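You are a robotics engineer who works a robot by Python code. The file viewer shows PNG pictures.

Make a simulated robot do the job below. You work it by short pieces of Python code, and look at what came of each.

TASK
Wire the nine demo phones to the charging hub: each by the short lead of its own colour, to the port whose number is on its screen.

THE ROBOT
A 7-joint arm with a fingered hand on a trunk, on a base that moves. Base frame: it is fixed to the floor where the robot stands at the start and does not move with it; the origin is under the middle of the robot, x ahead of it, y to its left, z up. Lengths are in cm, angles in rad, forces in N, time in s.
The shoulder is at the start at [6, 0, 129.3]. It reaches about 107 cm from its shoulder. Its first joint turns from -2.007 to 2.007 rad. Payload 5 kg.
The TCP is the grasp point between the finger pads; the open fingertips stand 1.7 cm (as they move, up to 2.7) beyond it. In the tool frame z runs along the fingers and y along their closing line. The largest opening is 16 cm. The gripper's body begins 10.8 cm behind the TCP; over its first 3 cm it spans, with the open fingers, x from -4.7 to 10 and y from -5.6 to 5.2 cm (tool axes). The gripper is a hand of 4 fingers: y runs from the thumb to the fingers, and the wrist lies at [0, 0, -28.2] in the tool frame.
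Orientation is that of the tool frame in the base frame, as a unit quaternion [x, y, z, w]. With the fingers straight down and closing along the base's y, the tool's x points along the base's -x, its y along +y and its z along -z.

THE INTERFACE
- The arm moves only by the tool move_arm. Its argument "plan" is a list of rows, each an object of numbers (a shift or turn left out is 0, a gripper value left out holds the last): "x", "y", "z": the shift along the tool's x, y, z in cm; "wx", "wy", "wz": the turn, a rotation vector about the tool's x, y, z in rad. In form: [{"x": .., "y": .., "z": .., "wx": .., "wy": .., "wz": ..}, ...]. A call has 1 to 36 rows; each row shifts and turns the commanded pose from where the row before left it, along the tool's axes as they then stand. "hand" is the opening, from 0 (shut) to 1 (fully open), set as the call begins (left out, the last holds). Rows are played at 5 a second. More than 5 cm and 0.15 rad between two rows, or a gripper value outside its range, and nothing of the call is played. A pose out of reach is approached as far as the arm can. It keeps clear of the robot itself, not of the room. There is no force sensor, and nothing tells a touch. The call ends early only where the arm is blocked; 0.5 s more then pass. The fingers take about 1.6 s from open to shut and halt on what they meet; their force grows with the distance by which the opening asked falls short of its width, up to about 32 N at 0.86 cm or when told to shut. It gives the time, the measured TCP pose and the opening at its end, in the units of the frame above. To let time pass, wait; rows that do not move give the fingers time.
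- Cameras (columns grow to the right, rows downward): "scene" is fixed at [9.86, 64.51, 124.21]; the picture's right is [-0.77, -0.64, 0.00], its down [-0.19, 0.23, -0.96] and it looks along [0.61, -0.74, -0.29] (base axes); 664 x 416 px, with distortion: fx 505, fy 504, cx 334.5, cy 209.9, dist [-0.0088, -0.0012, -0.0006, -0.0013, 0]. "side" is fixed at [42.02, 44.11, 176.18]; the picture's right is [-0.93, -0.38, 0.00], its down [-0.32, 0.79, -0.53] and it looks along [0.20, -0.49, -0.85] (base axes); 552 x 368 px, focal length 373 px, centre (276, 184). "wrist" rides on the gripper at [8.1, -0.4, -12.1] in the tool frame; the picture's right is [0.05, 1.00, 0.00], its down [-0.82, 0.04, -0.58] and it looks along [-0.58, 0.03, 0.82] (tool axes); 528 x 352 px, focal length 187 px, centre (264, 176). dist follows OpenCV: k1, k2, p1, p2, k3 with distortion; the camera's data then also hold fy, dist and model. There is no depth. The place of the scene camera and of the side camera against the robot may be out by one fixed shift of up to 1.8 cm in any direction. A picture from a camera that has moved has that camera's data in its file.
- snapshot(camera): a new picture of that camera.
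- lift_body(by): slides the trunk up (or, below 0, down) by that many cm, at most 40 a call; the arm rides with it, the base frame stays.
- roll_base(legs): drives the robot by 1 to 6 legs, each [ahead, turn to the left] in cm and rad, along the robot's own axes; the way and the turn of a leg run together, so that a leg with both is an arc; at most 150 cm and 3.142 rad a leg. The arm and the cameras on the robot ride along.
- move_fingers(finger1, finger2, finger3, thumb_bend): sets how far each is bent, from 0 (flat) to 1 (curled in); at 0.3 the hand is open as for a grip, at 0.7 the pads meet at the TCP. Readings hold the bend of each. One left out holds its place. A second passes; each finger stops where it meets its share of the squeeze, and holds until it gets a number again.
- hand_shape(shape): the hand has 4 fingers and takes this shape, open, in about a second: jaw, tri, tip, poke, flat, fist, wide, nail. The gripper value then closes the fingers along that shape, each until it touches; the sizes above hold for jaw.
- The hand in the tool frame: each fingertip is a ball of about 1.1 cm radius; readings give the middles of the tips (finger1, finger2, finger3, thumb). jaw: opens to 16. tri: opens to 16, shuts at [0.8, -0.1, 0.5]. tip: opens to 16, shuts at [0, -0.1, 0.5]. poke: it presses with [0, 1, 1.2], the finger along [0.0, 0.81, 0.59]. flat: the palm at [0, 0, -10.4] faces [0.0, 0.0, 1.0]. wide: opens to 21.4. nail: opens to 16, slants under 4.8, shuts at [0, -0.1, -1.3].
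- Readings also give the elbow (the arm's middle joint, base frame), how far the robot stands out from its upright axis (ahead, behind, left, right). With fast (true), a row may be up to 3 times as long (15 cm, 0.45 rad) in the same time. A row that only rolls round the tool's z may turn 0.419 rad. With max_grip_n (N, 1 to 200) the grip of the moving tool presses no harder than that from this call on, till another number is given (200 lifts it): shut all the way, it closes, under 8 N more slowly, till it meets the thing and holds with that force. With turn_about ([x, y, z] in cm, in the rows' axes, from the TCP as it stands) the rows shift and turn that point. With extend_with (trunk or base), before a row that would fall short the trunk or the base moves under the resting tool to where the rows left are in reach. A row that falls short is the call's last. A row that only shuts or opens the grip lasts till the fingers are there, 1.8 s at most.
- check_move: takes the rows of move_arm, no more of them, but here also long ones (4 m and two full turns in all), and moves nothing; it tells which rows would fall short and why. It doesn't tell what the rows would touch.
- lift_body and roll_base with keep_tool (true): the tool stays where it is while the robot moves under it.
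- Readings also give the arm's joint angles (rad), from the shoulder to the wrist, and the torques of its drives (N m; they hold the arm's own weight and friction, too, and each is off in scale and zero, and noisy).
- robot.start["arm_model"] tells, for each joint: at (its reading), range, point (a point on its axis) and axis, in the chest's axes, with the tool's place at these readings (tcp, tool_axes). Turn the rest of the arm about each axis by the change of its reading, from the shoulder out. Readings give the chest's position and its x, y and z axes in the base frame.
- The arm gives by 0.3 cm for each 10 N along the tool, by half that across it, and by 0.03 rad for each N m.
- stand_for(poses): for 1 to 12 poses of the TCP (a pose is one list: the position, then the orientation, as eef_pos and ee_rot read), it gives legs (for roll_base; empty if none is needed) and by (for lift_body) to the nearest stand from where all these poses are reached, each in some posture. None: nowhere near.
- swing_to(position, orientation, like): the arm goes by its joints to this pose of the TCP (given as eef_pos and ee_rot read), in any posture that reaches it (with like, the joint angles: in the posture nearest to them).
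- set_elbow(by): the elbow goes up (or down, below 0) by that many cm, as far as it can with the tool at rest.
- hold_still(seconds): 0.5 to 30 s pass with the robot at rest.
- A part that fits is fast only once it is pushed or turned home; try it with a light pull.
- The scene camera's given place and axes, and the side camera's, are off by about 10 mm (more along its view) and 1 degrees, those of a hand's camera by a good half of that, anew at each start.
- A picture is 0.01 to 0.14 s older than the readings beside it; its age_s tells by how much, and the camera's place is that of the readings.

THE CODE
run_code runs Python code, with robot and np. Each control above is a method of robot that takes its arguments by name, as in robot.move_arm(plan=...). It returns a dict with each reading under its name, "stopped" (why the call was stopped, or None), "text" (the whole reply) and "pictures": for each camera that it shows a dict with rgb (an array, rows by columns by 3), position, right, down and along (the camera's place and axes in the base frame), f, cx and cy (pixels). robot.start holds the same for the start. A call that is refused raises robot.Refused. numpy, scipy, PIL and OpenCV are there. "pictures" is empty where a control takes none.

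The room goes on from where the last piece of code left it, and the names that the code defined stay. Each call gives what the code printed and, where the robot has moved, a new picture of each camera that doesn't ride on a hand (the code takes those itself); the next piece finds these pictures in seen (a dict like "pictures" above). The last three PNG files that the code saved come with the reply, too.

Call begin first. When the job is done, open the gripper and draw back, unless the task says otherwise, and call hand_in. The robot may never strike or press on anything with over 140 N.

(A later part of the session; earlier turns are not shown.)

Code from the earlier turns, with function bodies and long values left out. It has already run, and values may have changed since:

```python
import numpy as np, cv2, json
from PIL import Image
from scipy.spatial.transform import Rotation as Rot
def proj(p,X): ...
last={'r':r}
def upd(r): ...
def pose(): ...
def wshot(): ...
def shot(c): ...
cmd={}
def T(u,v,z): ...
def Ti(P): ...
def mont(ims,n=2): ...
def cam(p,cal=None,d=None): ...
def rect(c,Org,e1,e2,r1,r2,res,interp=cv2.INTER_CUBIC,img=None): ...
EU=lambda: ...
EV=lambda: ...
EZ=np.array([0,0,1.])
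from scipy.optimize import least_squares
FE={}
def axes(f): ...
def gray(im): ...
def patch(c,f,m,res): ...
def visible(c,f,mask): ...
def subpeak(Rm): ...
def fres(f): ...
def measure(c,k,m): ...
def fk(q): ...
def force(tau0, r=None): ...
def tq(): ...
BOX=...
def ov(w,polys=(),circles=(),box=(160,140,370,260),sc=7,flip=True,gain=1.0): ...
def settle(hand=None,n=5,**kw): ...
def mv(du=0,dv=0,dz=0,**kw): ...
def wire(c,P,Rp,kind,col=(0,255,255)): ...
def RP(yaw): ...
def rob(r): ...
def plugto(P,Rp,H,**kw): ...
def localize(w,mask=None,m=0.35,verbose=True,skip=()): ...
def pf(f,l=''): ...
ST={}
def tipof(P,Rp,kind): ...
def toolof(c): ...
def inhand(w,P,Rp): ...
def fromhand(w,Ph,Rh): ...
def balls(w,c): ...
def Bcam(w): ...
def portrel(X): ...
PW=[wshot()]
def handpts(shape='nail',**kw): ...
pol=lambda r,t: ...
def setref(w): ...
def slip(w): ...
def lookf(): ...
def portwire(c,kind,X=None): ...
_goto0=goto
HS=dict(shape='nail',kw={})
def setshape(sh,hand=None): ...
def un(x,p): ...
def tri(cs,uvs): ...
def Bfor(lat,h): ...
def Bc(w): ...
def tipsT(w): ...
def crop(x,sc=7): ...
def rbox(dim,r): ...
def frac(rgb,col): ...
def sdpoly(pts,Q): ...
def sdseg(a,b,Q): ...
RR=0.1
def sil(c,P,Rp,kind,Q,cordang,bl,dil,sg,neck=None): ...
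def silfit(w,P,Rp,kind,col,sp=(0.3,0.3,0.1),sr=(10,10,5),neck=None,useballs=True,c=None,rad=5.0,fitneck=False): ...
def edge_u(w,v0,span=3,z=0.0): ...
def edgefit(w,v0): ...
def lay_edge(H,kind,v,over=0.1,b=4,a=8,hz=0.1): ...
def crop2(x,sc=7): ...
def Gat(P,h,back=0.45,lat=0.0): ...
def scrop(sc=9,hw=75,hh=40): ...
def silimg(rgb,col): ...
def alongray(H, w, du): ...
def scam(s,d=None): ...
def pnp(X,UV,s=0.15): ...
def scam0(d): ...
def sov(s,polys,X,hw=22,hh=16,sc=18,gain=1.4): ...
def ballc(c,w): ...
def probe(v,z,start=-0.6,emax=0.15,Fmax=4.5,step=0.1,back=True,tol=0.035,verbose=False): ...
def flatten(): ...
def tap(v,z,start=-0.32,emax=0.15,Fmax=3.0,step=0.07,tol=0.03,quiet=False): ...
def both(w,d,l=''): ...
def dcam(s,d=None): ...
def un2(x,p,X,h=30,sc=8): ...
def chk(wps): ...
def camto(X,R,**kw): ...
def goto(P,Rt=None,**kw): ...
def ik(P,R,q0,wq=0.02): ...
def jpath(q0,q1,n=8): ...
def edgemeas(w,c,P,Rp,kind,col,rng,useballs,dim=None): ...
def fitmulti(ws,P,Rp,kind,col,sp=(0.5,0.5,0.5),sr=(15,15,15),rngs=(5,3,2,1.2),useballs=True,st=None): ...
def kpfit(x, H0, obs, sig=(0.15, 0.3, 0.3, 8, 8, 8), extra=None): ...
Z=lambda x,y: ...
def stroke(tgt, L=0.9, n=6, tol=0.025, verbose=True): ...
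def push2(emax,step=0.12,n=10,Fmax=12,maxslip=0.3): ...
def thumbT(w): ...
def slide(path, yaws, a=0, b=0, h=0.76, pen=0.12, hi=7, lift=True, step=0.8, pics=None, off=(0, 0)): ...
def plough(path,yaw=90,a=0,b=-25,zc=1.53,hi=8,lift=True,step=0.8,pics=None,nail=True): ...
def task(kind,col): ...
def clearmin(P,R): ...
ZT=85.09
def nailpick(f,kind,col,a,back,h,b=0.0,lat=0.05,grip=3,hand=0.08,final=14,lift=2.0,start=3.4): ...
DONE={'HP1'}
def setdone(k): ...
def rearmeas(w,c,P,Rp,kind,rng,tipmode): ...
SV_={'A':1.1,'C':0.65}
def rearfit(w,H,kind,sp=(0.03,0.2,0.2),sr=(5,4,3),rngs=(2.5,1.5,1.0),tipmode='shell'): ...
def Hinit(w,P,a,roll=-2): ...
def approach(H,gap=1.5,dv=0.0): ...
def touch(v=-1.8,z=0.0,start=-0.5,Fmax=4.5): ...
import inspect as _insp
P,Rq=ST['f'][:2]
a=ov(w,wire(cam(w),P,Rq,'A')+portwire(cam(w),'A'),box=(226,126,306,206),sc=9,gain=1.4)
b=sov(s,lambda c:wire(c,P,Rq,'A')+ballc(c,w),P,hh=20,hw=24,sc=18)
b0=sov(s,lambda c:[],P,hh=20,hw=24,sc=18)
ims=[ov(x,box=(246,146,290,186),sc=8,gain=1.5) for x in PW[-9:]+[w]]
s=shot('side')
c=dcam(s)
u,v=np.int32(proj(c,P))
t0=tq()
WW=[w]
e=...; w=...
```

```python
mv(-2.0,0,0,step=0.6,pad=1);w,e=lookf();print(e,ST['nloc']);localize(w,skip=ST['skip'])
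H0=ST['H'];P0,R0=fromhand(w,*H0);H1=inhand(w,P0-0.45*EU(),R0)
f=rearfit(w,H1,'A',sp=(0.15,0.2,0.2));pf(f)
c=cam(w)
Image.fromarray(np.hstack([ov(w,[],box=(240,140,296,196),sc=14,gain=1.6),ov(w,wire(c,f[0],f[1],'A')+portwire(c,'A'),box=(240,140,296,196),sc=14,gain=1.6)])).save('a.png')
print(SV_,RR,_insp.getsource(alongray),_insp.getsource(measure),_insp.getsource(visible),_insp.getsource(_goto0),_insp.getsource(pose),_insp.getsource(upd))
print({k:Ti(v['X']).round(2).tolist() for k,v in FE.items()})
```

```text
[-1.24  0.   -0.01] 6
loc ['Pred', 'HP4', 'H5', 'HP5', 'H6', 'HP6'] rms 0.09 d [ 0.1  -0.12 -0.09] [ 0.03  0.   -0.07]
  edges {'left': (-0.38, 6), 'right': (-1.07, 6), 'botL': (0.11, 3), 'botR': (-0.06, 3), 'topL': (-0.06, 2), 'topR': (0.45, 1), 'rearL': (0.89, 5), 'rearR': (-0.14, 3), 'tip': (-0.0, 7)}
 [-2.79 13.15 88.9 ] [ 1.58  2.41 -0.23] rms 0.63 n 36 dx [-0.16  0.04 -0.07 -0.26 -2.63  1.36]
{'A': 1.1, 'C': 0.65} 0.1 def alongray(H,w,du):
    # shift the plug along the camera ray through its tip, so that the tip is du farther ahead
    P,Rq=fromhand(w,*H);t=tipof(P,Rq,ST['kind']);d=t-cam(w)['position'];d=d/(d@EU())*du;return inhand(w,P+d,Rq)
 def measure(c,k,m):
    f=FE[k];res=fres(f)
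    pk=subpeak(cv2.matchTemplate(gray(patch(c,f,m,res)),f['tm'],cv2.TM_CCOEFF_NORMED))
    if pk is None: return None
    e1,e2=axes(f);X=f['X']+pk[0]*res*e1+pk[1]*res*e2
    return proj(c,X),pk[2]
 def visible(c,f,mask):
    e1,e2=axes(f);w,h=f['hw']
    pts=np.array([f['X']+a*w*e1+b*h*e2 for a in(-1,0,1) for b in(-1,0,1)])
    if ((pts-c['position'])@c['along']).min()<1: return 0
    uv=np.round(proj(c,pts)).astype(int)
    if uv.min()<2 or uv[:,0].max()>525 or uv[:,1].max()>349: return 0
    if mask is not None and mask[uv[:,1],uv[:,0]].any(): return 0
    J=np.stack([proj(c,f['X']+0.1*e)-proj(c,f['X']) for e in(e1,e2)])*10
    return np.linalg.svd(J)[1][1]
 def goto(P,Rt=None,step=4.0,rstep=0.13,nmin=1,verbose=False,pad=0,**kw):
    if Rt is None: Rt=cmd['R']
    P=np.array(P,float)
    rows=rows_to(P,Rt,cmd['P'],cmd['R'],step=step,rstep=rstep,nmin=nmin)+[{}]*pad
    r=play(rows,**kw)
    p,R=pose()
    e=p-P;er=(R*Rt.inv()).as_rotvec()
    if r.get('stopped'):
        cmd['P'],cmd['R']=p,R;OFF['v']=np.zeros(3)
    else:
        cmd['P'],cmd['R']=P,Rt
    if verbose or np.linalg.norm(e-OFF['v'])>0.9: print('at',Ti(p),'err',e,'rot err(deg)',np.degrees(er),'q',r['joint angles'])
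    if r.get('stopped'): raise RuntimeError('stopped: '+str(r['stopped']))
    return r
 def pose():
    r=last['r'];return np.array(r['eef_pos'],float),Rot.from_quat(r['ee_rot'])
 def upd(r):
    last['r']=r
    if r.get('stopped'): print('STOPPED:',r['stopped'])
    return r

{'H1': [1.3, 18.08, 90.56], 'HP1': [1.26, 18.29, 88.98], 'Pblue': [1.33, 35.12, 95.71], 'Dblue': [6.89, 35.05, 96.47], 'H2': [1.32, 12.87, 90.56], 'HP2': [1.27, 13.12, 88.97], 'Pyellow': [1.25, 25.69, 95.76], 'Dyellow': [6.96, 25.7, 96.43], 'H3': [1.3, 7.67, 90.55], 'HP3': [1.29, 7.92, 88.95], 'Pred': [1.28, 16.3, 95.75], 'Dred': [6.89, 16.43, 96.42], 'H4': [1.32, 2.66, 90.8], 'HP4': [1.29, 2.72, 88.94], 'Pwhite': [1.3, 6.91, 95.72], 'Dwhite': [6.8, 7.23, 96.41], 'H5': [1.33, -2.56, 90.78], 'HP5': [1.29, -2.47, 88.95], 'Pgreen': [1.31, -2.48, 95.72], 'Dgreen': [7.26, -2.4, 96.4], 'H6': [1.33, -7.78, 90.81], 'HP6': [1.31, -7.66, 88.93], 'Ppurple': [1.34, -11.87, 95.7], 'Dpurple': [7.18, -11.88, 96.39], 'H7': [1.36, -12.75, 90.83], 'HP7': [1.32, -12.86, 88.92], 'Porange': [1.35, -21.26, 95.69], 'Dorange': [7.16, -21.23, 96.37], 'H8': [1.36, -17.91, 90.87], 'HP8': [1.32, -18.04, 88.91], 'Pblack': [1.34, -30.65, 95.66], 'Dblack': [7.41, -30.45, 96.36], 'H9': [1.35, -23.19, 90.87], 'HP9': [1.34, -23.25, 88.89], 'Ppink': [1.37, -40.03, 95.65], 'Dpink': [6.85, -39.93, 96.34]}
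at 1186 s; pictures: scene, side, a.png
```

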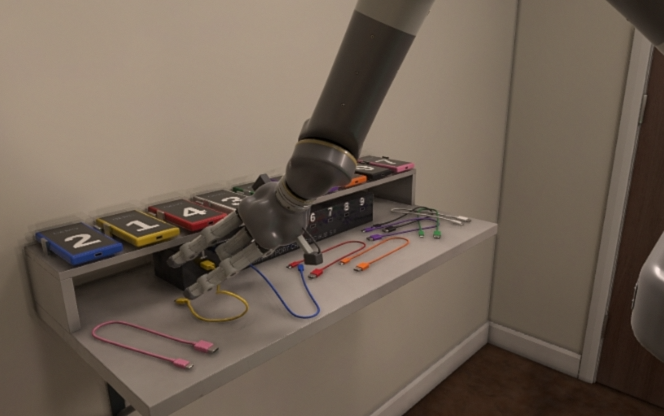

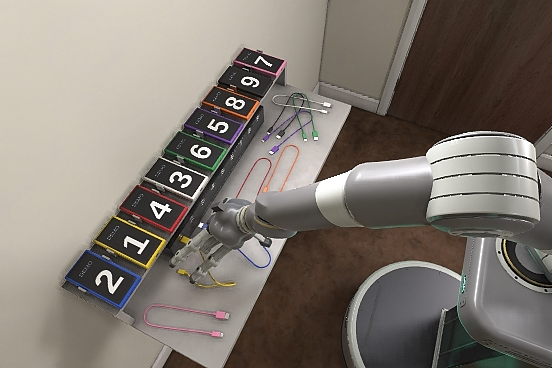

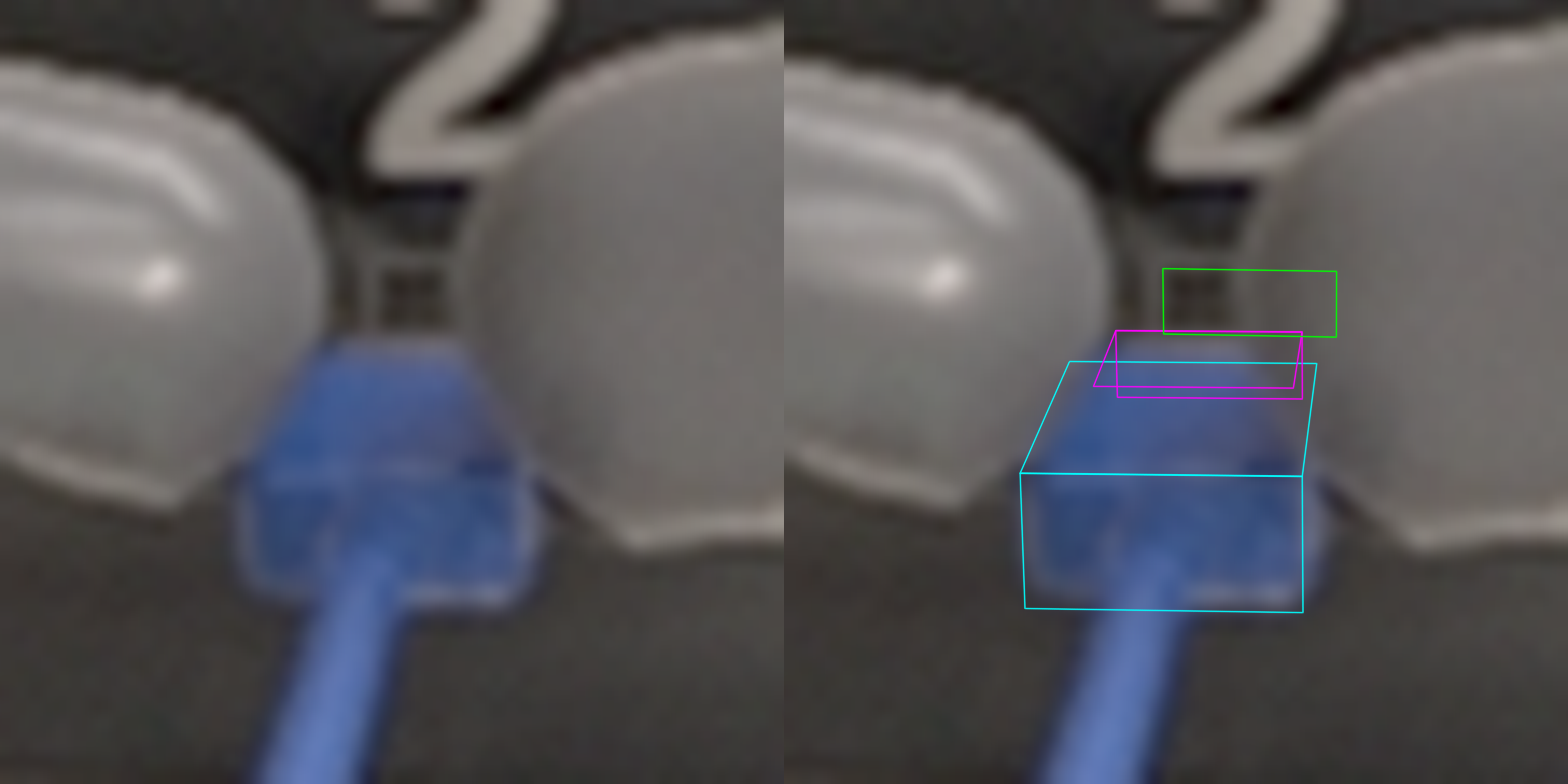

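```python
wA=w
mv(-3,0,0,step=1.5);mv(-1.5,0,-2.4,step=1.0,pad=1);w=wshot();print(localize(w,skip=DONE))
f=rearfit(w,inhand(wA,f[0],f[1]),'A',sp=(0.15,0.2,0.2));pf(f);c=cam(w)
def lum(w): 
    x=dict(w);g=(w['rgb']@np.array([.3,.59,.11]));x['rgb']=np.uint8(np.stack([g]*3,-1));return x
Image.fromarray(mont([ov(w,[],box=(246,146,286,186),sc=14,gain=1.4),ov(lum(w),[],box=(246,146,286,186),sc=14,gain=1.4),ov(w,wire(c,f[0],f[1],'A'),box=(246,146,286,186),sc=14,gain=1.4),ov(wA,[],box=(246,146,286,186),sc=14,gain=1.4),ov(lum(wA),[],box=(246,146,286,186),sc=14,gain=1.4),ov(lum(PW[0]),[],box=(246,146,286,186),sc=14,gain=1.4)],3)).save('a.png')
```

```text
loc ['H1', 'H2', 'HP2', 'H3', 'H6', 'HP6', 'H7', 'HP7'] rms 0.08 d [ 0.03 -0.14  0.01] [ 0.02 -0.01  0.01]
8
  edges {'left': (-0.01, 6), 'right': (0.02, 6), 'botL': (0.07, 3), 'botR': (-0.08, 3), 'topL': (-0.1, 1), 'rearL': (-0.06, 1), 'rearR': (0.07, 4), 'tip': (0.05, 7)}
 [-7.44 13.07 86.46] [1.64 0.5  0.59] rms 0.34 n 31 dx [ 0.   -0.04  0.05  0.81  1.97  0.02]
at 1188 s; pictures: scene, side, a.png
```

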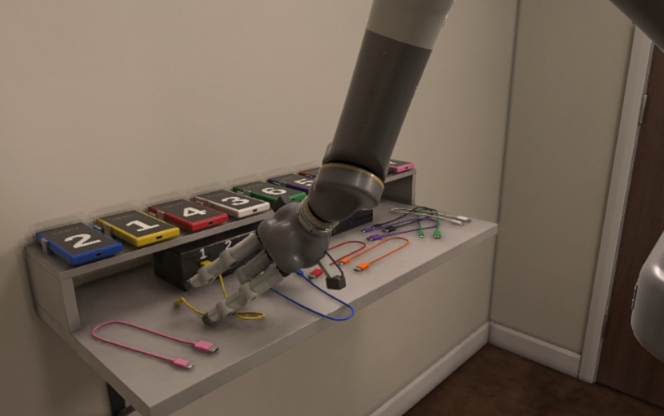

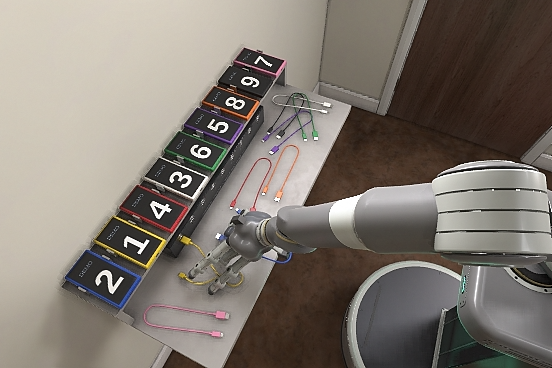

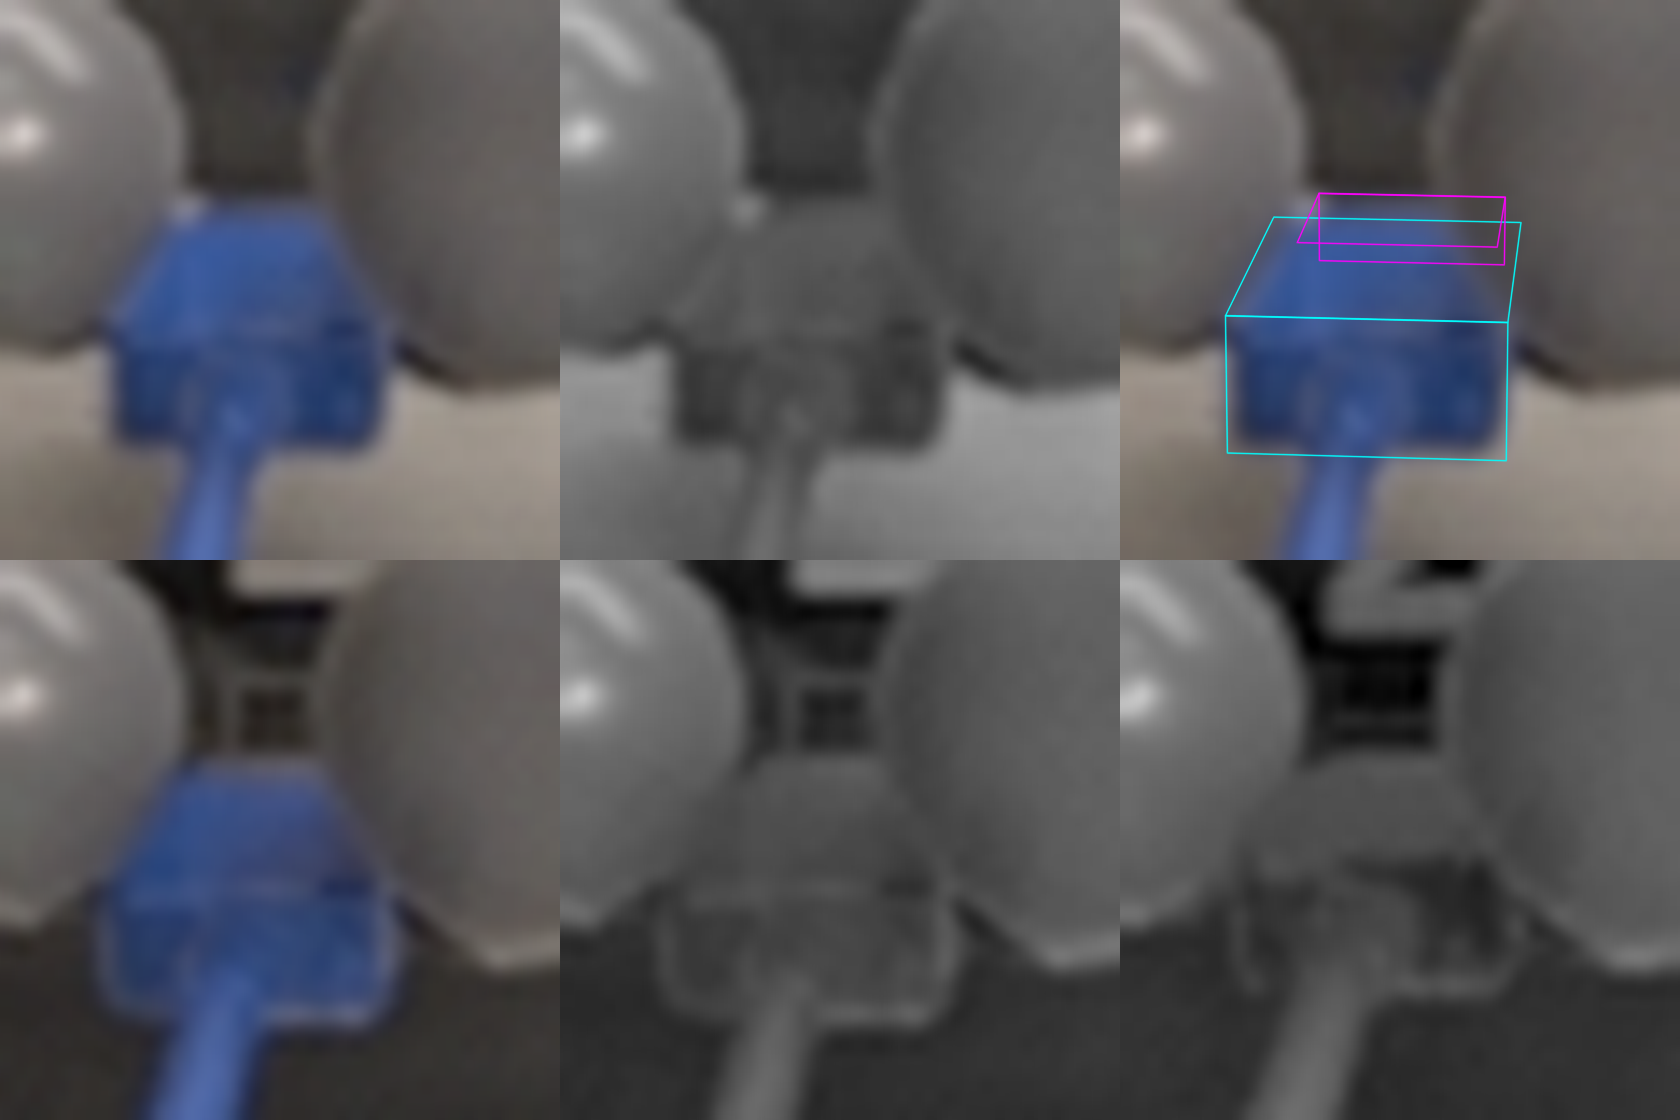

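```python
wB=w;HB=inhand(w,f[0],f[1]);R42=cmd['R']
plugto(T(-9,13.1,ZT+1.8),RP(0)*Rot.from_euler('y',14,degrees=True),HB,step=1.0,rstep=0.08,pad=1);w=wshot();print(localize(w,skip=DONE))
f=rearfit(w,HB,'A',sp=(0.15,0.2,0.2));pf(f);c=cam(w);wC=w
s=shot('scene');s2=shot('side');c2=dcam(s2);u,v=np.int32(proj(c2,f[0]))
Image.fromarray(mont([ov(w,[],box=(246,146,286,186),sc=14,gain=1.4),ov(lum(w),[],box=(246,146,286,186),sc=14,gain=1.4),ov(w,wire(c,f[0],f[1],'A'),box=(246,146,286,186),sc=14,gain=1.4),
 sov(s,lambda c:wire(c,f[0],f[1],'A'),f[0],hh=20,hw=20,sc=14),ov(c2,wire(c2,f[0],f[1],'A'),box=(u-20,v-20,u+20,v+20),sc=14,flip=False)],3)).save('a.png')
```

```text
loc ['H1', 'H2', 'HP2', 'H3', 'HP3', 'Pred', 'H6', 'HP6', 'H7', 'HP7'] rms 0.11 d [-0.07 -0.02  0.01] [-0.15  0.01  0.05]
10
  edges {'left': (-0.04, 6), 'right': (-0.1, 5), 'botL': (0.07, 3), 'botR': (0.0, 3), 'topL': (-0.49, 1), 'rearL': (-0.03, 4), 'rearR': (0.49, 5), 'tip': (0.0, 7)}
 [-8.88 13.17 87.05] [  0.12 -13.59   0.97] rms 0.24 n 34 dx [-0.02 -0.   -0.01  1.09 -0.3   0.  ]
at 1192 s; pictures: scene, side, a.png
```

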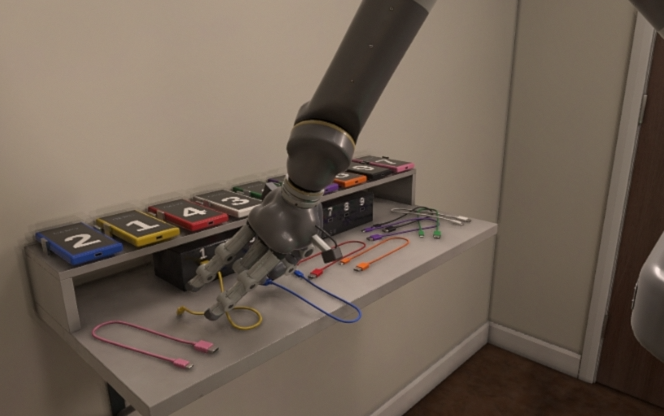

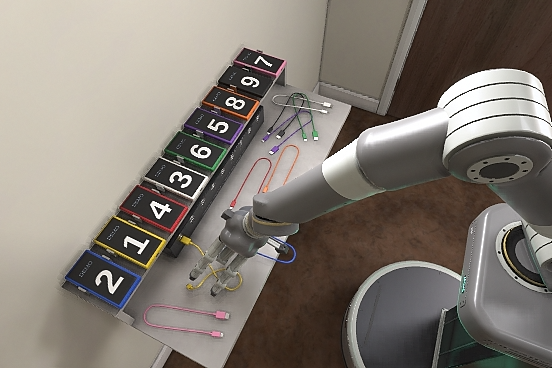

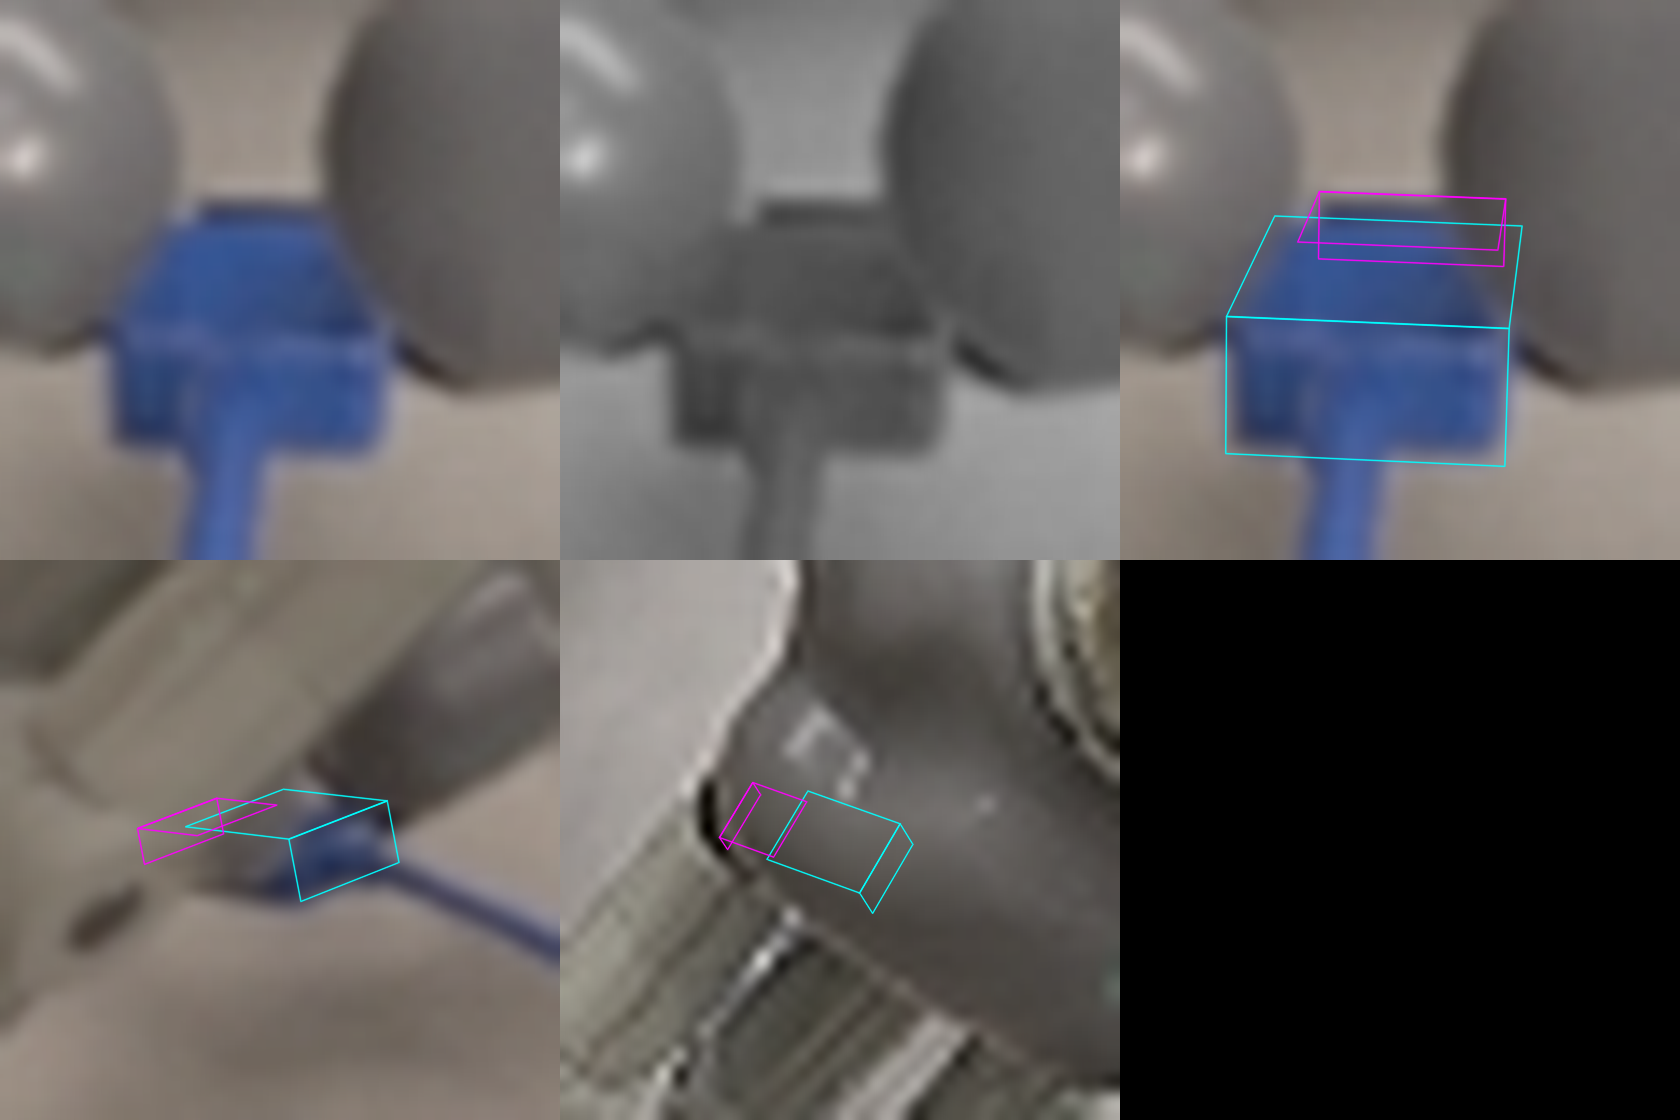

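```python
HC=inhand(wC,f[0],f[1]);print(HC[0],HB[0],H0[0])
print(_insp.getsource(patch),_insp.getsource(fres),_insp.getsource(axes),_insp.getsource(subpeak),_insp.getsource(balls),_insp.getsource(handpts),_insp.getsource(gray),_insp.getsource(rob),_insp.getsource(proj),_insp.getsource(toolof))
for k in ['H2','HP2','Pblue','Dblue']: print(k,FE[k]['hw'],FE[k]['tm'].shape,FE[k]['tm'].dtype,fres(FE[k]),FE[k].keys())
for x in PW: localize(x,skip=ST['skip'])
def nrm(t): return np.uint8(255*(t-t.min())/(t.max()-t.min()))
ims=[cv2.resize(nrm(FE[k]['tm']),(240,int(240*FE[k]['tm'].shape[0]/FE[k]['tm'].shape[1])),interpolation=cv2.INTER_CUBIC) for k in ['H2','HP2','HP5','Pblue','Pred','H7']]
hh=max(i.shape[0] for i in ims);Image.fromarray(np.hstack([np.pad(i,((0,hh-i.shape[0]),(0,5))) for i in ims])).save('a.png')
```

```text
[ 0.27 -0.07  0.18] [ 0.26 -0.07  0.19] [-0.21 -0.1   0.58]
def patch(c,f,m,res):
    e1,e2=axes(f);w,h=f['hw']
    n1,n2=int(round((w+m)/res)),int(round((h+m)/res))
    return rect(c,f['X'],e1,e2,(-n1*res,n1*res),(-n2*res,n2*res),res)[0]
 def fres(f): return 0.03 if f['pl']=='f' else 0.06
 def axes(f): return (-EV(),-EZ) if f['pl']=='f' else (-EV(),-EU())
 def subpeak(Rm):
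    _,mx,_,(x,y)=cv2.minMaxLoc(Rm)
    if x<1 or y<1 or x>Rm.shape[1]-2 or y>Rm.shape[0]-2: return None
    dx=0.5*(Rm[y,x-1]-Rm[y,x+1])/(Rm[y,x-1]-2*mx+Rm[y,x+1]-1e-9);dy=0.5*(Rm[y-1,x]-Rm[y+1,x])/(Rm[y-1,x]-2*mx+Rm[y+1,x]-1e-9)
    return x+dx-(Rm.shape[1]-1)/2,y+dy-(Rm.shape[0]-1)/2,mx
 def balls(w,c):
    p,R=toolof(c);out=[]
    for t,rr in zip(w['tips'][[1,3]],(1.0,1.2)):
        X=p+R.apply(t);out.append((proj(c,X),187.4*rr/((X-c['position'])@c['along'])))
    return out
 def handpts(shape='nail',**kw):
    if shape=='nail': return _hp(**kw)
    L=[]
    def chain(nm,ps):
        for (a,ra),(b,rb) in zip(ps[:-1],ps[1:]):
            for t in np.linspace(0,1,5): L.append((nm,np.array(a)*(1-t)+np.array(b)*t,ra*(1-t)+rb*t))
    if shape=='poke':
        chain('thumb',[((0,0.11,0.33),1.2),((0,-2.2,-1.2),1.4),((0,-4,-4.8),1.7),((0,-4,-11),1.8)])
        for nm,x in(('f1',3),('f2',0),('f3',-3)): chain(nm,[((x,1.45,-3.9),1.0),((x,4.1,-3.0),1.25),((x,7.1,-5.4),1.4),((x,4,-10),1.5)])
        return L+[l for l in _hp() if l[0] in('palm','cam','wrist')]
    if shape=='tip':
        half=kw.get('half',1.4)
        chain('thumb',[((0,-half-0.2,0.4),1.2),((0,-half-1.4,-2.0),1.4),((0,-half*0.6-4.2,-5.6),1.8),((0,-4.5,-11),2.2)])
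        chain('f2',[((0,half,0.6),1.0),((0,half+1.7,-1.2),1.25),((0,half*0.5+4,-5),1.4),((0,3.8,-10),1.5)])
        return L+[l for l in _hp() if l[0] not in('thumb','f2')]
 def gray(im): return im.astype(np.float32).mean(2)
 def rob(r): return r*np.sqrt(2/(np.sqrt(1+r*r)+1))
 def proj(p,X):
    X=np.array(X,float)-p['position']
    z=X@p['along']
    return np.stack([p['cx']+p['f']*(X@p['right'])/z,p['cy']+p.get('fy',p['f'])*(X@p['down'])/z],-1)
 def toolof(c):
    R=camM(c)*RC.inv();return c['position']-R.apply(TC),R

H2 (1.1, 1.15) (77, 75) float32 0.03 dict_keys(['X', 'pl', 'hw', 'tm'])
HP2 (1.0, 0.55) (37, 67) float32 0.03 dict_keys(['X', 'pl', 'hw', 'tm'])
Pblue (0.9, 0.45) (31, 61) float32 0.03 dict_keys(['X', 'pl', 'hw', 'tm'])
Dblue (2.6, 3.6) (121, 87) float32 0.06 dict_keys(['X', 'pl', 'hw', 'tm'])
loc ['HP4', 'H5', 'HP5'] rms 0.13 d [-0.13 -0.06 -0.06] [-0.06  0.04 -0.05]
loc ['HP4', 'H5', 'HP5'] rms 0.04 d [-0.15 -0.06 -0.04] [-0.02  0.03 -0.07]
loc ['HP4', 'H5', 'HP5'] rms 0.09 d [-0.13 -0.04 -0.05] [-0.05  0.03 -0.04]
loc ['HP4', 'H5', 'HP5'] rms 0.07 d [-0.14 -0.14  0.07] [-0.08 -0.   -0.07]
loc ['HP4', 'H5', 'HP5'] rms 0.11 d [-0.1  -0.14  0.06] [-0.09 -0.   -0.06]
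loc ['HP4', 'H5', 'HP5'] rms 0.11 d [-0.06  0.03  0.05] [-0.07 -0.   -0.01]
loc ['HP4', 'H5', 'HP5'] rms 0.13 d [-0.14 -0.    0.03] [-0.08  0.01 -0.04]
at 1192 s; pictures: a.png
```

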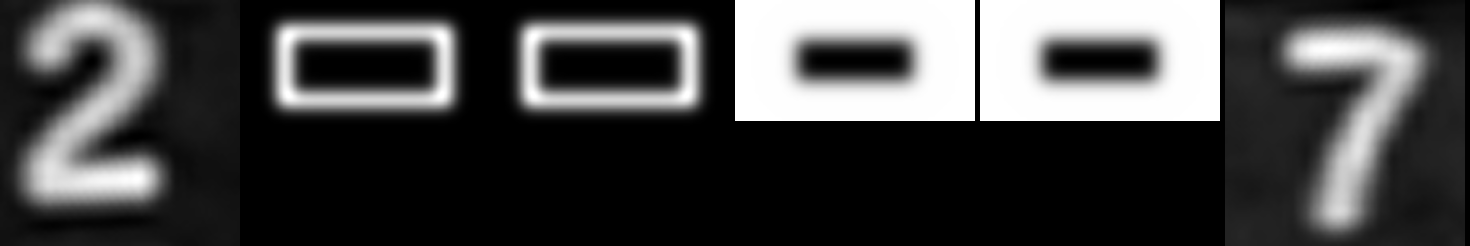

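```python
def mkmask():
    M=np.zeros((704,1056),np.uint8)
    for pl in [[(0,0),(1056,0),(940,0),(850,55),(640,65),(520,115),(360,100),(355,255),(430,315),(470,322),(495,350),(490,382),(430,375),(400,380),(370,350),(325,315),(300,322),(260,305),(210,380),(165,430),(120,440),(70,410),(35,345),(60,300),(30,130),(0,80)],
               [(640,60),(850,55),(828,265),(835,295),(800,335),(740,348),(705,340),(675,370),(660,390),(600,385),(560,390),(545,360),(570,315),(600,312),(640,290),(685,265),(650,110)]]:
        cv2.fillPoly(M,[np.int32(pl)],255)
    return (cv2.resize(M,(528,352),interpolation=cv2.INTER_AREA)[::-1,::-1]>60).astype(np.uint8)
HM=mkmask()
def handmask(w,c):
    t=w['tips'];M=np.zeros((352,528),np.uint8)
    if HS['shape']=='nail' and t[1][1]<2.2: M=cv2.dilate(HM,np.ones((3,3),np.uint8)).copy()
    for uv,rr in balls(w,c): cv2.circle(M,(int(uv[0]*8-4),int(uv[1]*8-4)),int((rr+0.8)*8),1,-1,cv2.LINE_8,3)
    if t[1][1]<2.2:
        (a,_),(b,_)=balls(w,c);m_=(a+b)/2
        cv2.rectangle(M,(int(m_[0]-12),int(m_[1]-26)),(int(m_[0]+12),int(m_[1]-2)),1,-1)
    return M
def measure2(c,k,m,M):
    f=FE[k];res=fres(f);e1,e2=axes(f);w_,h_=f['hw'];n1,n2=int(round(w_/res)),int(round(h_/res))
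    cm=dict(c);cm['rgb']=M;mk=rect(cm,f['X'],e1,e2,(-n1*res,n1*res),(-n2*res,n2*res),res)[0][...,0]>100
    if not mk.any(): 
        o=measure(c,k,m);return None if o is None else (*o,1.0)
    r_=int(round(0.14/res));mk=cv2.dilate(mk.astype(np.uint8),cv2.getStructuringElement(cv2.MORPH_ELLIPSE,(2*r_+1,2*r_+1)))==0
    tm=f['tm'];gy,gx=np.gradient(tm);fr=min((gx**2*mk).sum()/(gx**2).sum(),(gy**2*mk).sum()/(gy**2).sum())
    if fr<0.3: return None
    Rm=cv2.matchTemplate(gray(patch(c,f,m,res)),tm,cv2.TM_CCOEFF_NORMED,mask=mk.astype(np.float32));pk=subpeak(np.nan_to_num(Rm,nan=0,posinf=0,neginf=0))
    if pk is None: return None
    return proj(c,f['X']+pk[0]*res*e1+pk[1]*res*e2),pk[2],fr
_loc0=localize
def localize(w,mask=None,m=0.35,verbose=True,skip=()):
    w['d']=np.zeros(6);M=np.stack([handmask(w,cam(w))*255]*3,-1).astype(np.uint8)
    for it in range(3):
        c=cam(w);ob=[]
        for k,f in FE.items():
            if k in skip: continue
            sc_=visible(c,f,mask)
            if sc_<(1.8 if f['pl']=='t' else 3.5 if (k[0]=='H' and k[1]!='P') else 5): continue
            o=measure2(c,k,(m if it==0 else 0.15)*(2 if f['pl']=='t' else 1),M)
            if o and o[1]>(0.6 if (k.startswith('HP') or k=='Pblack') else 0.8 if k[0]=='P' else 0.88)+(0 if o[2]>0.9 or (k[0]=='H' and k[1]!='P') else 0.1): ob.append((k,o[0],o[2]))
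        if len(ob)<1:
            if verbose: print('no features')
            return 0
        X=np.array([FE[k]['X'] for k,_,_ in ob]);UV=np.array([u for _,u,_ in ob]);W=np.sqrt([[q] for _,_,q in ob]);sig=np.array([.1,.1,.1,.0018,.0018,.0018])
        fun=lambda y:np.concatenate([rob((W*(proj(cam(w,d=y*sig),X)-UV)).ravel()/0.15),y])
        d0=w['d'];so=least_squares(fun,w['d']/sig);w['d']=so.x*sig
        if it==1 and all(q>0.99 for _,_,q in ob): break
    e=proj(cam(w),X)-UV;w['ob']=[k for k,_,_ in ob]
    if verbose: print('loc',[(k if q>0.99 else '%s*%.1f'%(k,q)) for k,_,q in ob],'rms %.2f'%np.sqrt((e**2).mean()),'d',w['d'][:3],np.degrees(w['d'][3:]))
    return len(ob)
for x in PW+WW:
    _loc0(x,skip=ST['skip'],verbose=False);e0=portrel(tipof(*fromhand(x,*H0),'A'))
    localize(x,skip=ST['skip']);print('   ',e0,portrel(tipof(*fromhand(x,*H0),'A')),portrel(x['tcp']+x['R'].apply(H0[0]+H0[1].apply([2.21,0,0]))))
x=PW[3];im=x['rgb'].copy();im[handmask(x,cam(x))>0,1]//=2
Image.fromarray(im[::-1,::-1]).resize((1056,704)).save('a.png')
```

```text
loc ['H2*0.7', 'HP4', 'H5', 'HP5'] rms 0.11 d [-0.14 -0.06 -0.07] [-0.09  0.04 -0.04]
    [ 0.06 -0.02  0.01] [ 0.05 -0.02  0.01] [0.18 0.06 0.04]
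loc ['H2*0.7', 'HP4', 'H5', 'HP5'] rms 0.06 d [-0.14 -0.07 -0.03] [ 0.02  0.02 -0.08]
    [ 0.2  -0.02  0.01] [ 0.21 -0.02  0.01] [ 0.38  0.07 -0.  ]
loc ['H2*0.7', 'HP4', 'H5', 'HP5'] rms 0.11 d [-0.11 -0.05 -0.04] [ 0.01  0.02 -0.06]
    [0.23 0.02 0.01] [0.24 0.01 0.03] [0.38 0.07 0.01]
loc ['H2*0.7', 'HP4', 'H5', 'HP5'] rms 0.09 d [-0.13 -0.14  0.08] [-0.03 -0.01 -0.08]
    [0.26 0.03 0.  ] [0.27 0.03 0.01] [0.44 0.12 0.12]
loc ['H2*0.7', 'HP4', 'H5', 'HP5'] rms 0.11 d [-0.08 -0.15  0.07] [-0.05 -0.01 -0.07]
    [0.3  0.02 0.01] [0.32 0.01 0.02] [0.45 0.12 0.14]
loc ['H2*0.7', 'HP4', 'H5', 'HP5'] rms 0.11 d [-0.04  0.01  0.05] [-0.04 -0.01 -0.02]
    [ 0.46 -0.    0.04] [ 0.48 -0.02  0.05] [0.62 0.07 0.04]
loc ['H2*0.7', 'HP4', 'H5', 'HP5'] rms 0.10 d [-0.14  0.    0.02] [-0.11  0.01 -0.03]
    [ 0.66 -0.02  0.04] [ 0.65 -0.01  0.03] [ 0.67 -0.01  0.01]
loc ['H2*0.7', 'HP4', 'H5', 'HP5'] rms 0.05 d [-0.1  -0.01  0.04] [-0.06  0.   -0.04]
    [ 0.72 -0.03  0.05] [ 0.72 -0.03  0.05] [ 0.67 -0.01  0.01]
loc ['H2*0.6', 'HP4', 'H5', 'HP5'] rms 0.05 d [-0.09 -0.08 -0.02] [-0.01  0.02 -0.05]
    [ 0.7  -0.03  0.03] [ 0.71 -0.03  0.03] [ 0.67 -0.    0.12]
loc ['H2*0.6', 'HP4', 'H5', 'HP5'] rms 0.07 d [ 0.03 -0.18  0.05] [-0.07 -0.01 -0.04]
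    [0.51 0.1  0.02] [0.56 0.07 0.01] [ 0.65  0.16 -0.06]
loc ['H2*0.7', 'HP4', 'H5', 'HP5'] rms 0.06 d [-0.01  0.04  0.  ] [-0.04  0.01  0.  ]
    [ 0.54 -0.12  0.02] [ 0.56 -0.13  0.02] [ 0.64 -0.23  0.05]
loc ['H2*0.7', 'HP4', 'H5', 'HP5'] rms 0.02 d [-0.07 -0.08  0.03] [-0.04  0.   -0.05]
    [ 0.57 -0.2   0.01] [ 0.57 -0.21  0.  ] [ 0.55 -0.13  0.  ]
at 1192 s; pictures: a.png
```

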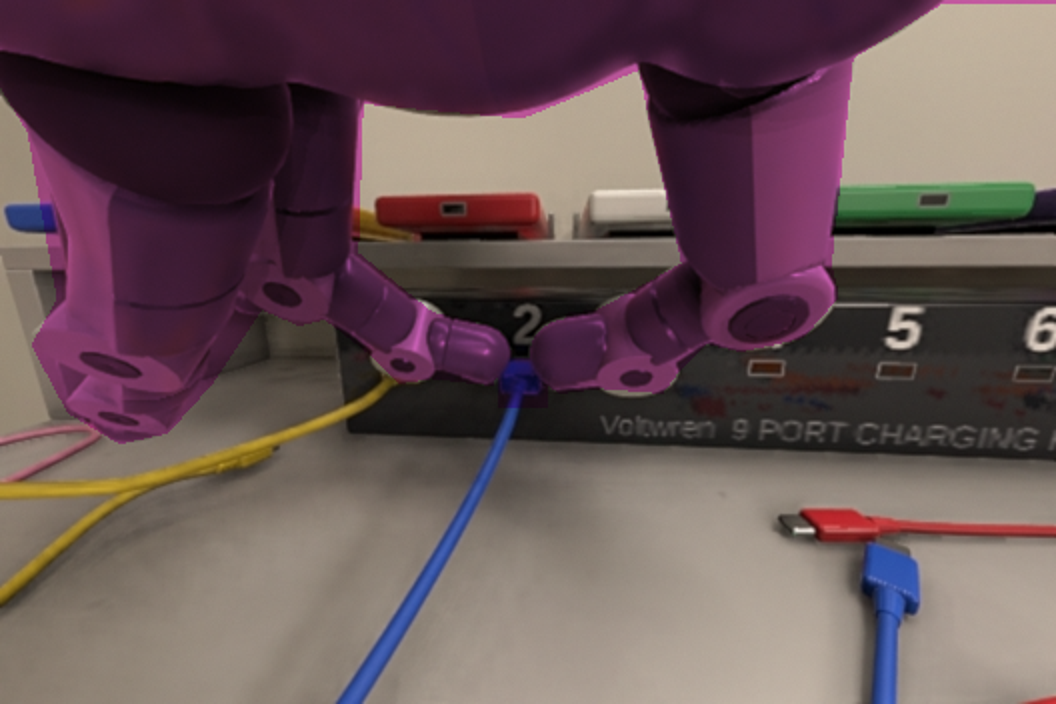

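```python
import matplotlib;matplotlib.use('Agg');import matplotlib.pyplot as plt
```

```text
Traceback (most recent call last):
  File "code170", line 2, in <module>
    import matplotlib;matplotlib.use('Agg');import matplotlib.pyplot as plt
    ^^^^^^^^^^^^^^^^^
ModuleNotFoundError: No module named 'matplotlib'
at 1192 s; pictures: none, as the robot has not moved
```

```python
for x in PW[:4]+[wA,wC]:
    c=cam(x);g=x['rgb'].astype(float)@np.array([.3,.59,.11]);H_=H0 if any(x is y for y in PW) else HC
    P,Rq=fromhand(x,*H_);t=proj(c,P+Rq.apply([2.11,0,0.225]));b=proj(c,P+Rq.apply([0.95,0,0.38]));r_=proj(c,ST['port']+0.285*EZ);r2=proj(c,ST['port']-0.285*EZ)
    print('tip',t.round(2),'body',b.round(2),'rimtop',r_.round(2),'rimbot',r2.round(2));print('   ',{j+0.5:int(g[j,265:269].mean()) for j in range(167,181)})
# port seen squarely, stacked from many pictures
acc=[]
for x in PW+WW+[wA,wB,wC]:
    for k in x.get('ob',[]):
        if k.startswith('HP'):
            c=cam(x);acc.append(gray(rect(c,FE[k]['X'],-EV(),-EZ,(-1.2,1.2),(-0.8,0.8),0.02)[0]))
A=np.mean(acc,0);print(len(acc),A.shape)
print('z',{round(-0.8+0.02*j,2):int(A[j,40:80].mean()) for j in range(10,71,2)})
print('v',{round(-1.2+0.02*j,2):int(A[35:46,j].mean()) for j in list(range(14,40,2))+list(range(82,108,2))})
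Image.fromarray(cv2.resize(nrm(A),None,fx=6,fy=6)).save('a.png')
```

```text
tip [264.05 173.38] body [265.3  172.05] rimtop [264.18 174.06] rimbot [264.15 168.13]
    {167.5: 49, 168.5: 50, 169.5: 50, 170.5: 53, 171.5: 52, 172.5: 28, 173.5: 10, 174.5: 16, 175.5: 6, 176.5: 2, 177.5: 4, 178.5: 4, 179.5: 3, 180.5: 27}
tip [264.05 173.38] body [265.3  172.05] rimtop [264.43 173.58] rimbot [264.4 167.6]
    {167.5: 45, 168.5: 46, 169.5: 46, 170.5: 48, 171.5: 47, 172.5: 34, 173.5: 15, 174.5: 2, 175.5: 0, 176.5: 2, 177.5: 3, 178.5: 2, 179.5: 10, 180.5: 36}
tip [264.05 173.38] body [265.3  172.05] rimtop [264.06 173.37] rimbot [264.03 167.37]
    {167.5: 53, 168.5: 54, 169.5: 54, 170.5: 55, 171.5: 53, 172.5: 38, 173.5: 19, 174.5: 3, 175.5: 0, 176.5: 2, 177.5: 3, 178.5: 3, 179.5: 25, 180.5: 56}
tip [264.05 173.38] body [265.3  172.05] rimtop [263.94 173.43] rimbot [263.92 167.43]
    {167.5: 47, 168.5: 48, 169.5: 49, 170.5: 50, 171.5: 48, 172.5: 36, 173.5: 19, 174.5: 3, 175.5: 1, 176.5: 2, 177.5: 3, 178.5: 2, 179.5: 17, 180.5: 47}
tip [265.2  171.77] body [266.2  170.03] rimtop [262.76 177.16] rimbot [262.73 171.6 ]
    {167.5: 49, 168.5: 52, 169.5: 54, 170.5: 58, 171.5: 55, 172.5: 31, 173.5: 20, 174.5: 21, 175.5: 17, 176.5: 24, 177.5: 38, 178.5: 24, 179.5: 16, 180.5: 15}
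tip [265.2  171.77] body [266.2  170.03] rimtop [260.06 221.13] rimbot [260.06 216.49]
    {167.5: 52, 168.5: 55, 169.5: 57, 170.5: 48, 171.5: 71, 172.5: 124, 173.5: 126, 174.5: 121, 175.5: 119, 176.5: 118, 177.5: 118, 178.5: 115, 179.5: 112, 180.5: 111}
24 (81, 121)
z {-0.6: 48, -0.56: 47, -0.52: 46, -0.48: 48, -0.44: 56, -0.4: 69, -0.36: 84, -0.32: 91, -0.28: 84, -0.24: 67, -0.2: 50, -0.16: 38, -0.12: 33, -0.08: 34, -0.04: 35, 0.0: 36, 0.04: 36, 0.08: 34, 0.12: 35, 0.16: 40, 0.2: 51, 0.24: 67, 0.28: 82, 0.32: 88, 0.36: 79, 0.4: 64, 0.44: 51, 0.48: 44, 0.52: 42, 0.56: 43, 0.6: 45}
v {-0.92: 43, -0.88: 41, -0.84: 45, -0.8: 57, -0.76: 76, -0.72: 96, -0.68: 100, -0.64: 84, -0.6: 61, -0.56: 42, -0.52: 32, -0.48: 30, -0.44: 32, 0.44: 35, 0.48: 34, 0.52: 34, 0.56: 40, 0.6: 53, 0.64: 72, 0.68: 86, 0.72: 84, 0.76: 70, 0.8: 56, 0.84: 47, 0.88: 45, 0.92: 46}
at 1192 s; pictures: a.png
```

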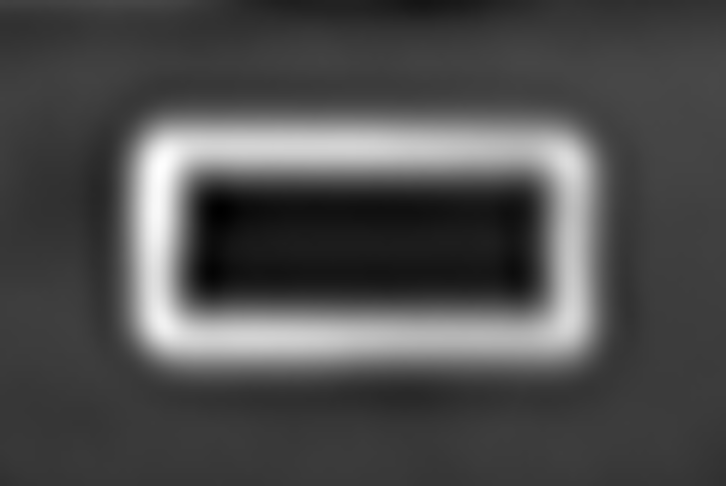

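```python
def guarded(umax,step=0.1,dmax=0.17,n=16,first=None,verbose=True):
    # push straight on; stop when the hand lags the command (blocked) or the plug slips
    e0=ST['e'].copy();t0=tq();tot=0;L=[];PW.clear();PW.append(ST['w']);ST['t0']=t0;lag0=0;why='n'
    for i in range(n):
        st=first if (i==0 and first) else step
        mv(st,0,0,check=False,step=0.3);tot+=st;w,e=lookf();s_=slip(w);F=force(t0);PW.append(w)
        sl=s_[1]/ST['pxcm'];lag=tot-(e[0]-e0[0]);lag0=min(lag0,lag);L.append((e[0],e[1],e[2],lag,sl,F[0]))
        if e[0]>umax: why='far';break
        if not abs(sl)<0.16: why='slip';break
        if (lag-lag0>dmax and F[0]>2.5) or lag-lag0>dmax+0.1 or F[0]>11: why='blocked';break
    if verbose: print('  ',why,'[u v z lag slip F]',' '.join('[%.2f %.2f %.2f|%.2f %.2f %.0f]'%l for l in L))
    return why,np.array(L)
r=settle(0.0,max_grip_n=20);print(r['fingertips'])
w=wshot();localize(w,skip=DONE);f=rearfit(w,HC,'A',sp=(0.05,0.1,0.1));pf(f);HC=inhand(w,f[0],f[1]);print(HC[0])
plugto(T(-7,13.1,ZT+3.6),RP(0),HC,step=1.0,rstep=0.08)
approach(HC,gap=1.2,dv=-1.8)
stroke((-0.4,-1.8,0),n=2,tol=0.1);why,L=guarded(1.0)
mv(-0.8,0,0,step=0.4);w,e=lookf();print(e,slip(w))
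```

```text
[[3.01, 9.75, 0.37], [0.03, 1.3, -1.1], [-3.03, 9.49, 0.33], [0.11, -1.7, -1.25]]
loc ['H1', 'H2', 'HP2', 'H3', 'HP3', 'Pred', 'H6', 'HP6', 'H7', 'HP7'] rms 0.09 d [-0.05 -0.01  0.03] [ 0.08 -0.01  0.04]
  edges {'left': (0.11, 6), 'right': (0.16, 6), 'botL': (-0.06, 3), 'botR': (0.08, 3), 'topL': (-0.31, 1), 'rearL': (0.26, 5), 'rearR': (0.35, 5), 'tip': (0.01, 7)}
 [-8.89 13.11 87.04] [  0.9  -13.62   5.01] rms 0.36 n 36 dx [ 0.   -0.06 -0.04  3.48 -0.01  0.71]
[ 0.3  -0.14  0.22]
  tool b,a,yaw [-2.8 41.6  1.4]
  at [-1.26 -1.74 -0.07] 7 [ 0.66 -0.23 -0.16]
  stroke [-0.87 -1.79  0.08] 7
  stroke [-0.77 -1.9   0.02] 7
   blocked [u v z lag slip F] [-0.69 -1.86 0.05|0.02 0.05 1] [-0.67 -1.85 0.05|0.10 0.05 4] [-0.65 -1.80 0.05|0.18 0.04 6]
[-0.81 -1.76  0.11] [ 0.18 -0.22  0.98]
at 1204 s; pictures: scene, side
```

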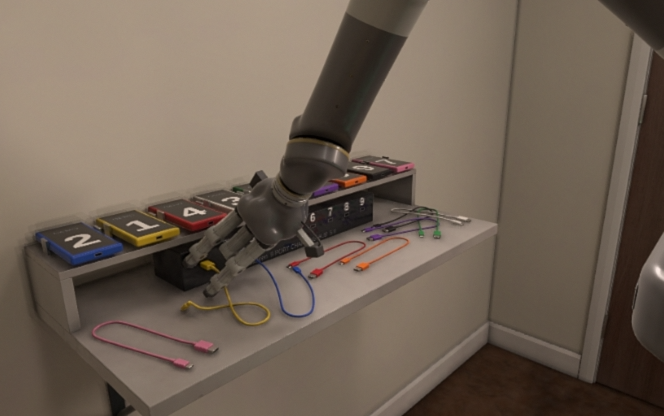

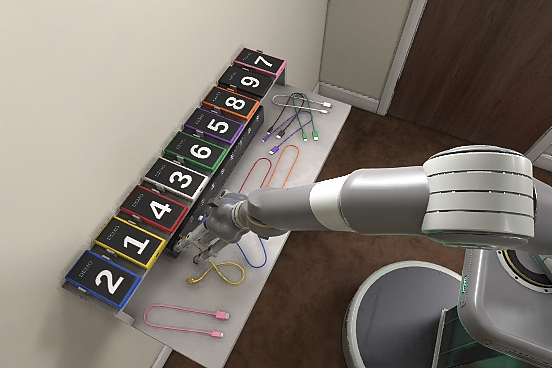

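```python
print(tipsT(w),BOX['hub'],BOX['shelf'],BOX['phones'])
mv(-1.2,0,0,step=0.6,check=False);flatten()
_hpts1=handpts
def handpts(shape='nail',**kw):
    L=list(_hpts1(shape=shape,**kw))
    if shape in('nail','tip'):
        t=last['r']['fingertips'];L+=[('f1',np.array(t[0]),1.0),('f3',np.array(t[2]),1.0)]
    return L
w,e=lookf(); print(e,slip(w),tipsT(w),last['r']['fingertips'])
Image.fromarray(mont([ov(x,wire(cam(x),*fromhand(x,*HC),'A'),box=(246,146,286,186),sc=14,gain=1.4) for x in [wC,w]],2)).save('a.png')
```

```text
[[-4.06, 20.69, 1.41], [-2.49, 12.74, 5.08], [0.41, 21.2, 5.55], [-2.45, 9.8, 5.29]] (1.3, 9, -27.25, 22.35, 85.18, 91.9) (1.6, 18, -45.1, 40.5, 93.6, 94.8) (1.3, 18, -43.4, 39, 94.8, 96.6)
  idle [2.94, 12.71, -1.68] [-2.94, 12.66, -1.56]
[-1.72 -1.78  0.13] [ 0.32 -0.06  0.98] [[-5.96, 24.14, 3.02], [-3.34, 12.83, 5.1], [-1.48, 24.31, 6.82], [-3.42, 9.89, 5.29]] [[2.94, 12.71, -1.68], [0.03, 1.3, -1.1], [-2.94, 12.66, -1.56], [0.08, -1.65, -1.19]]
at 1206 s; pictures: scene, side, a.png
```

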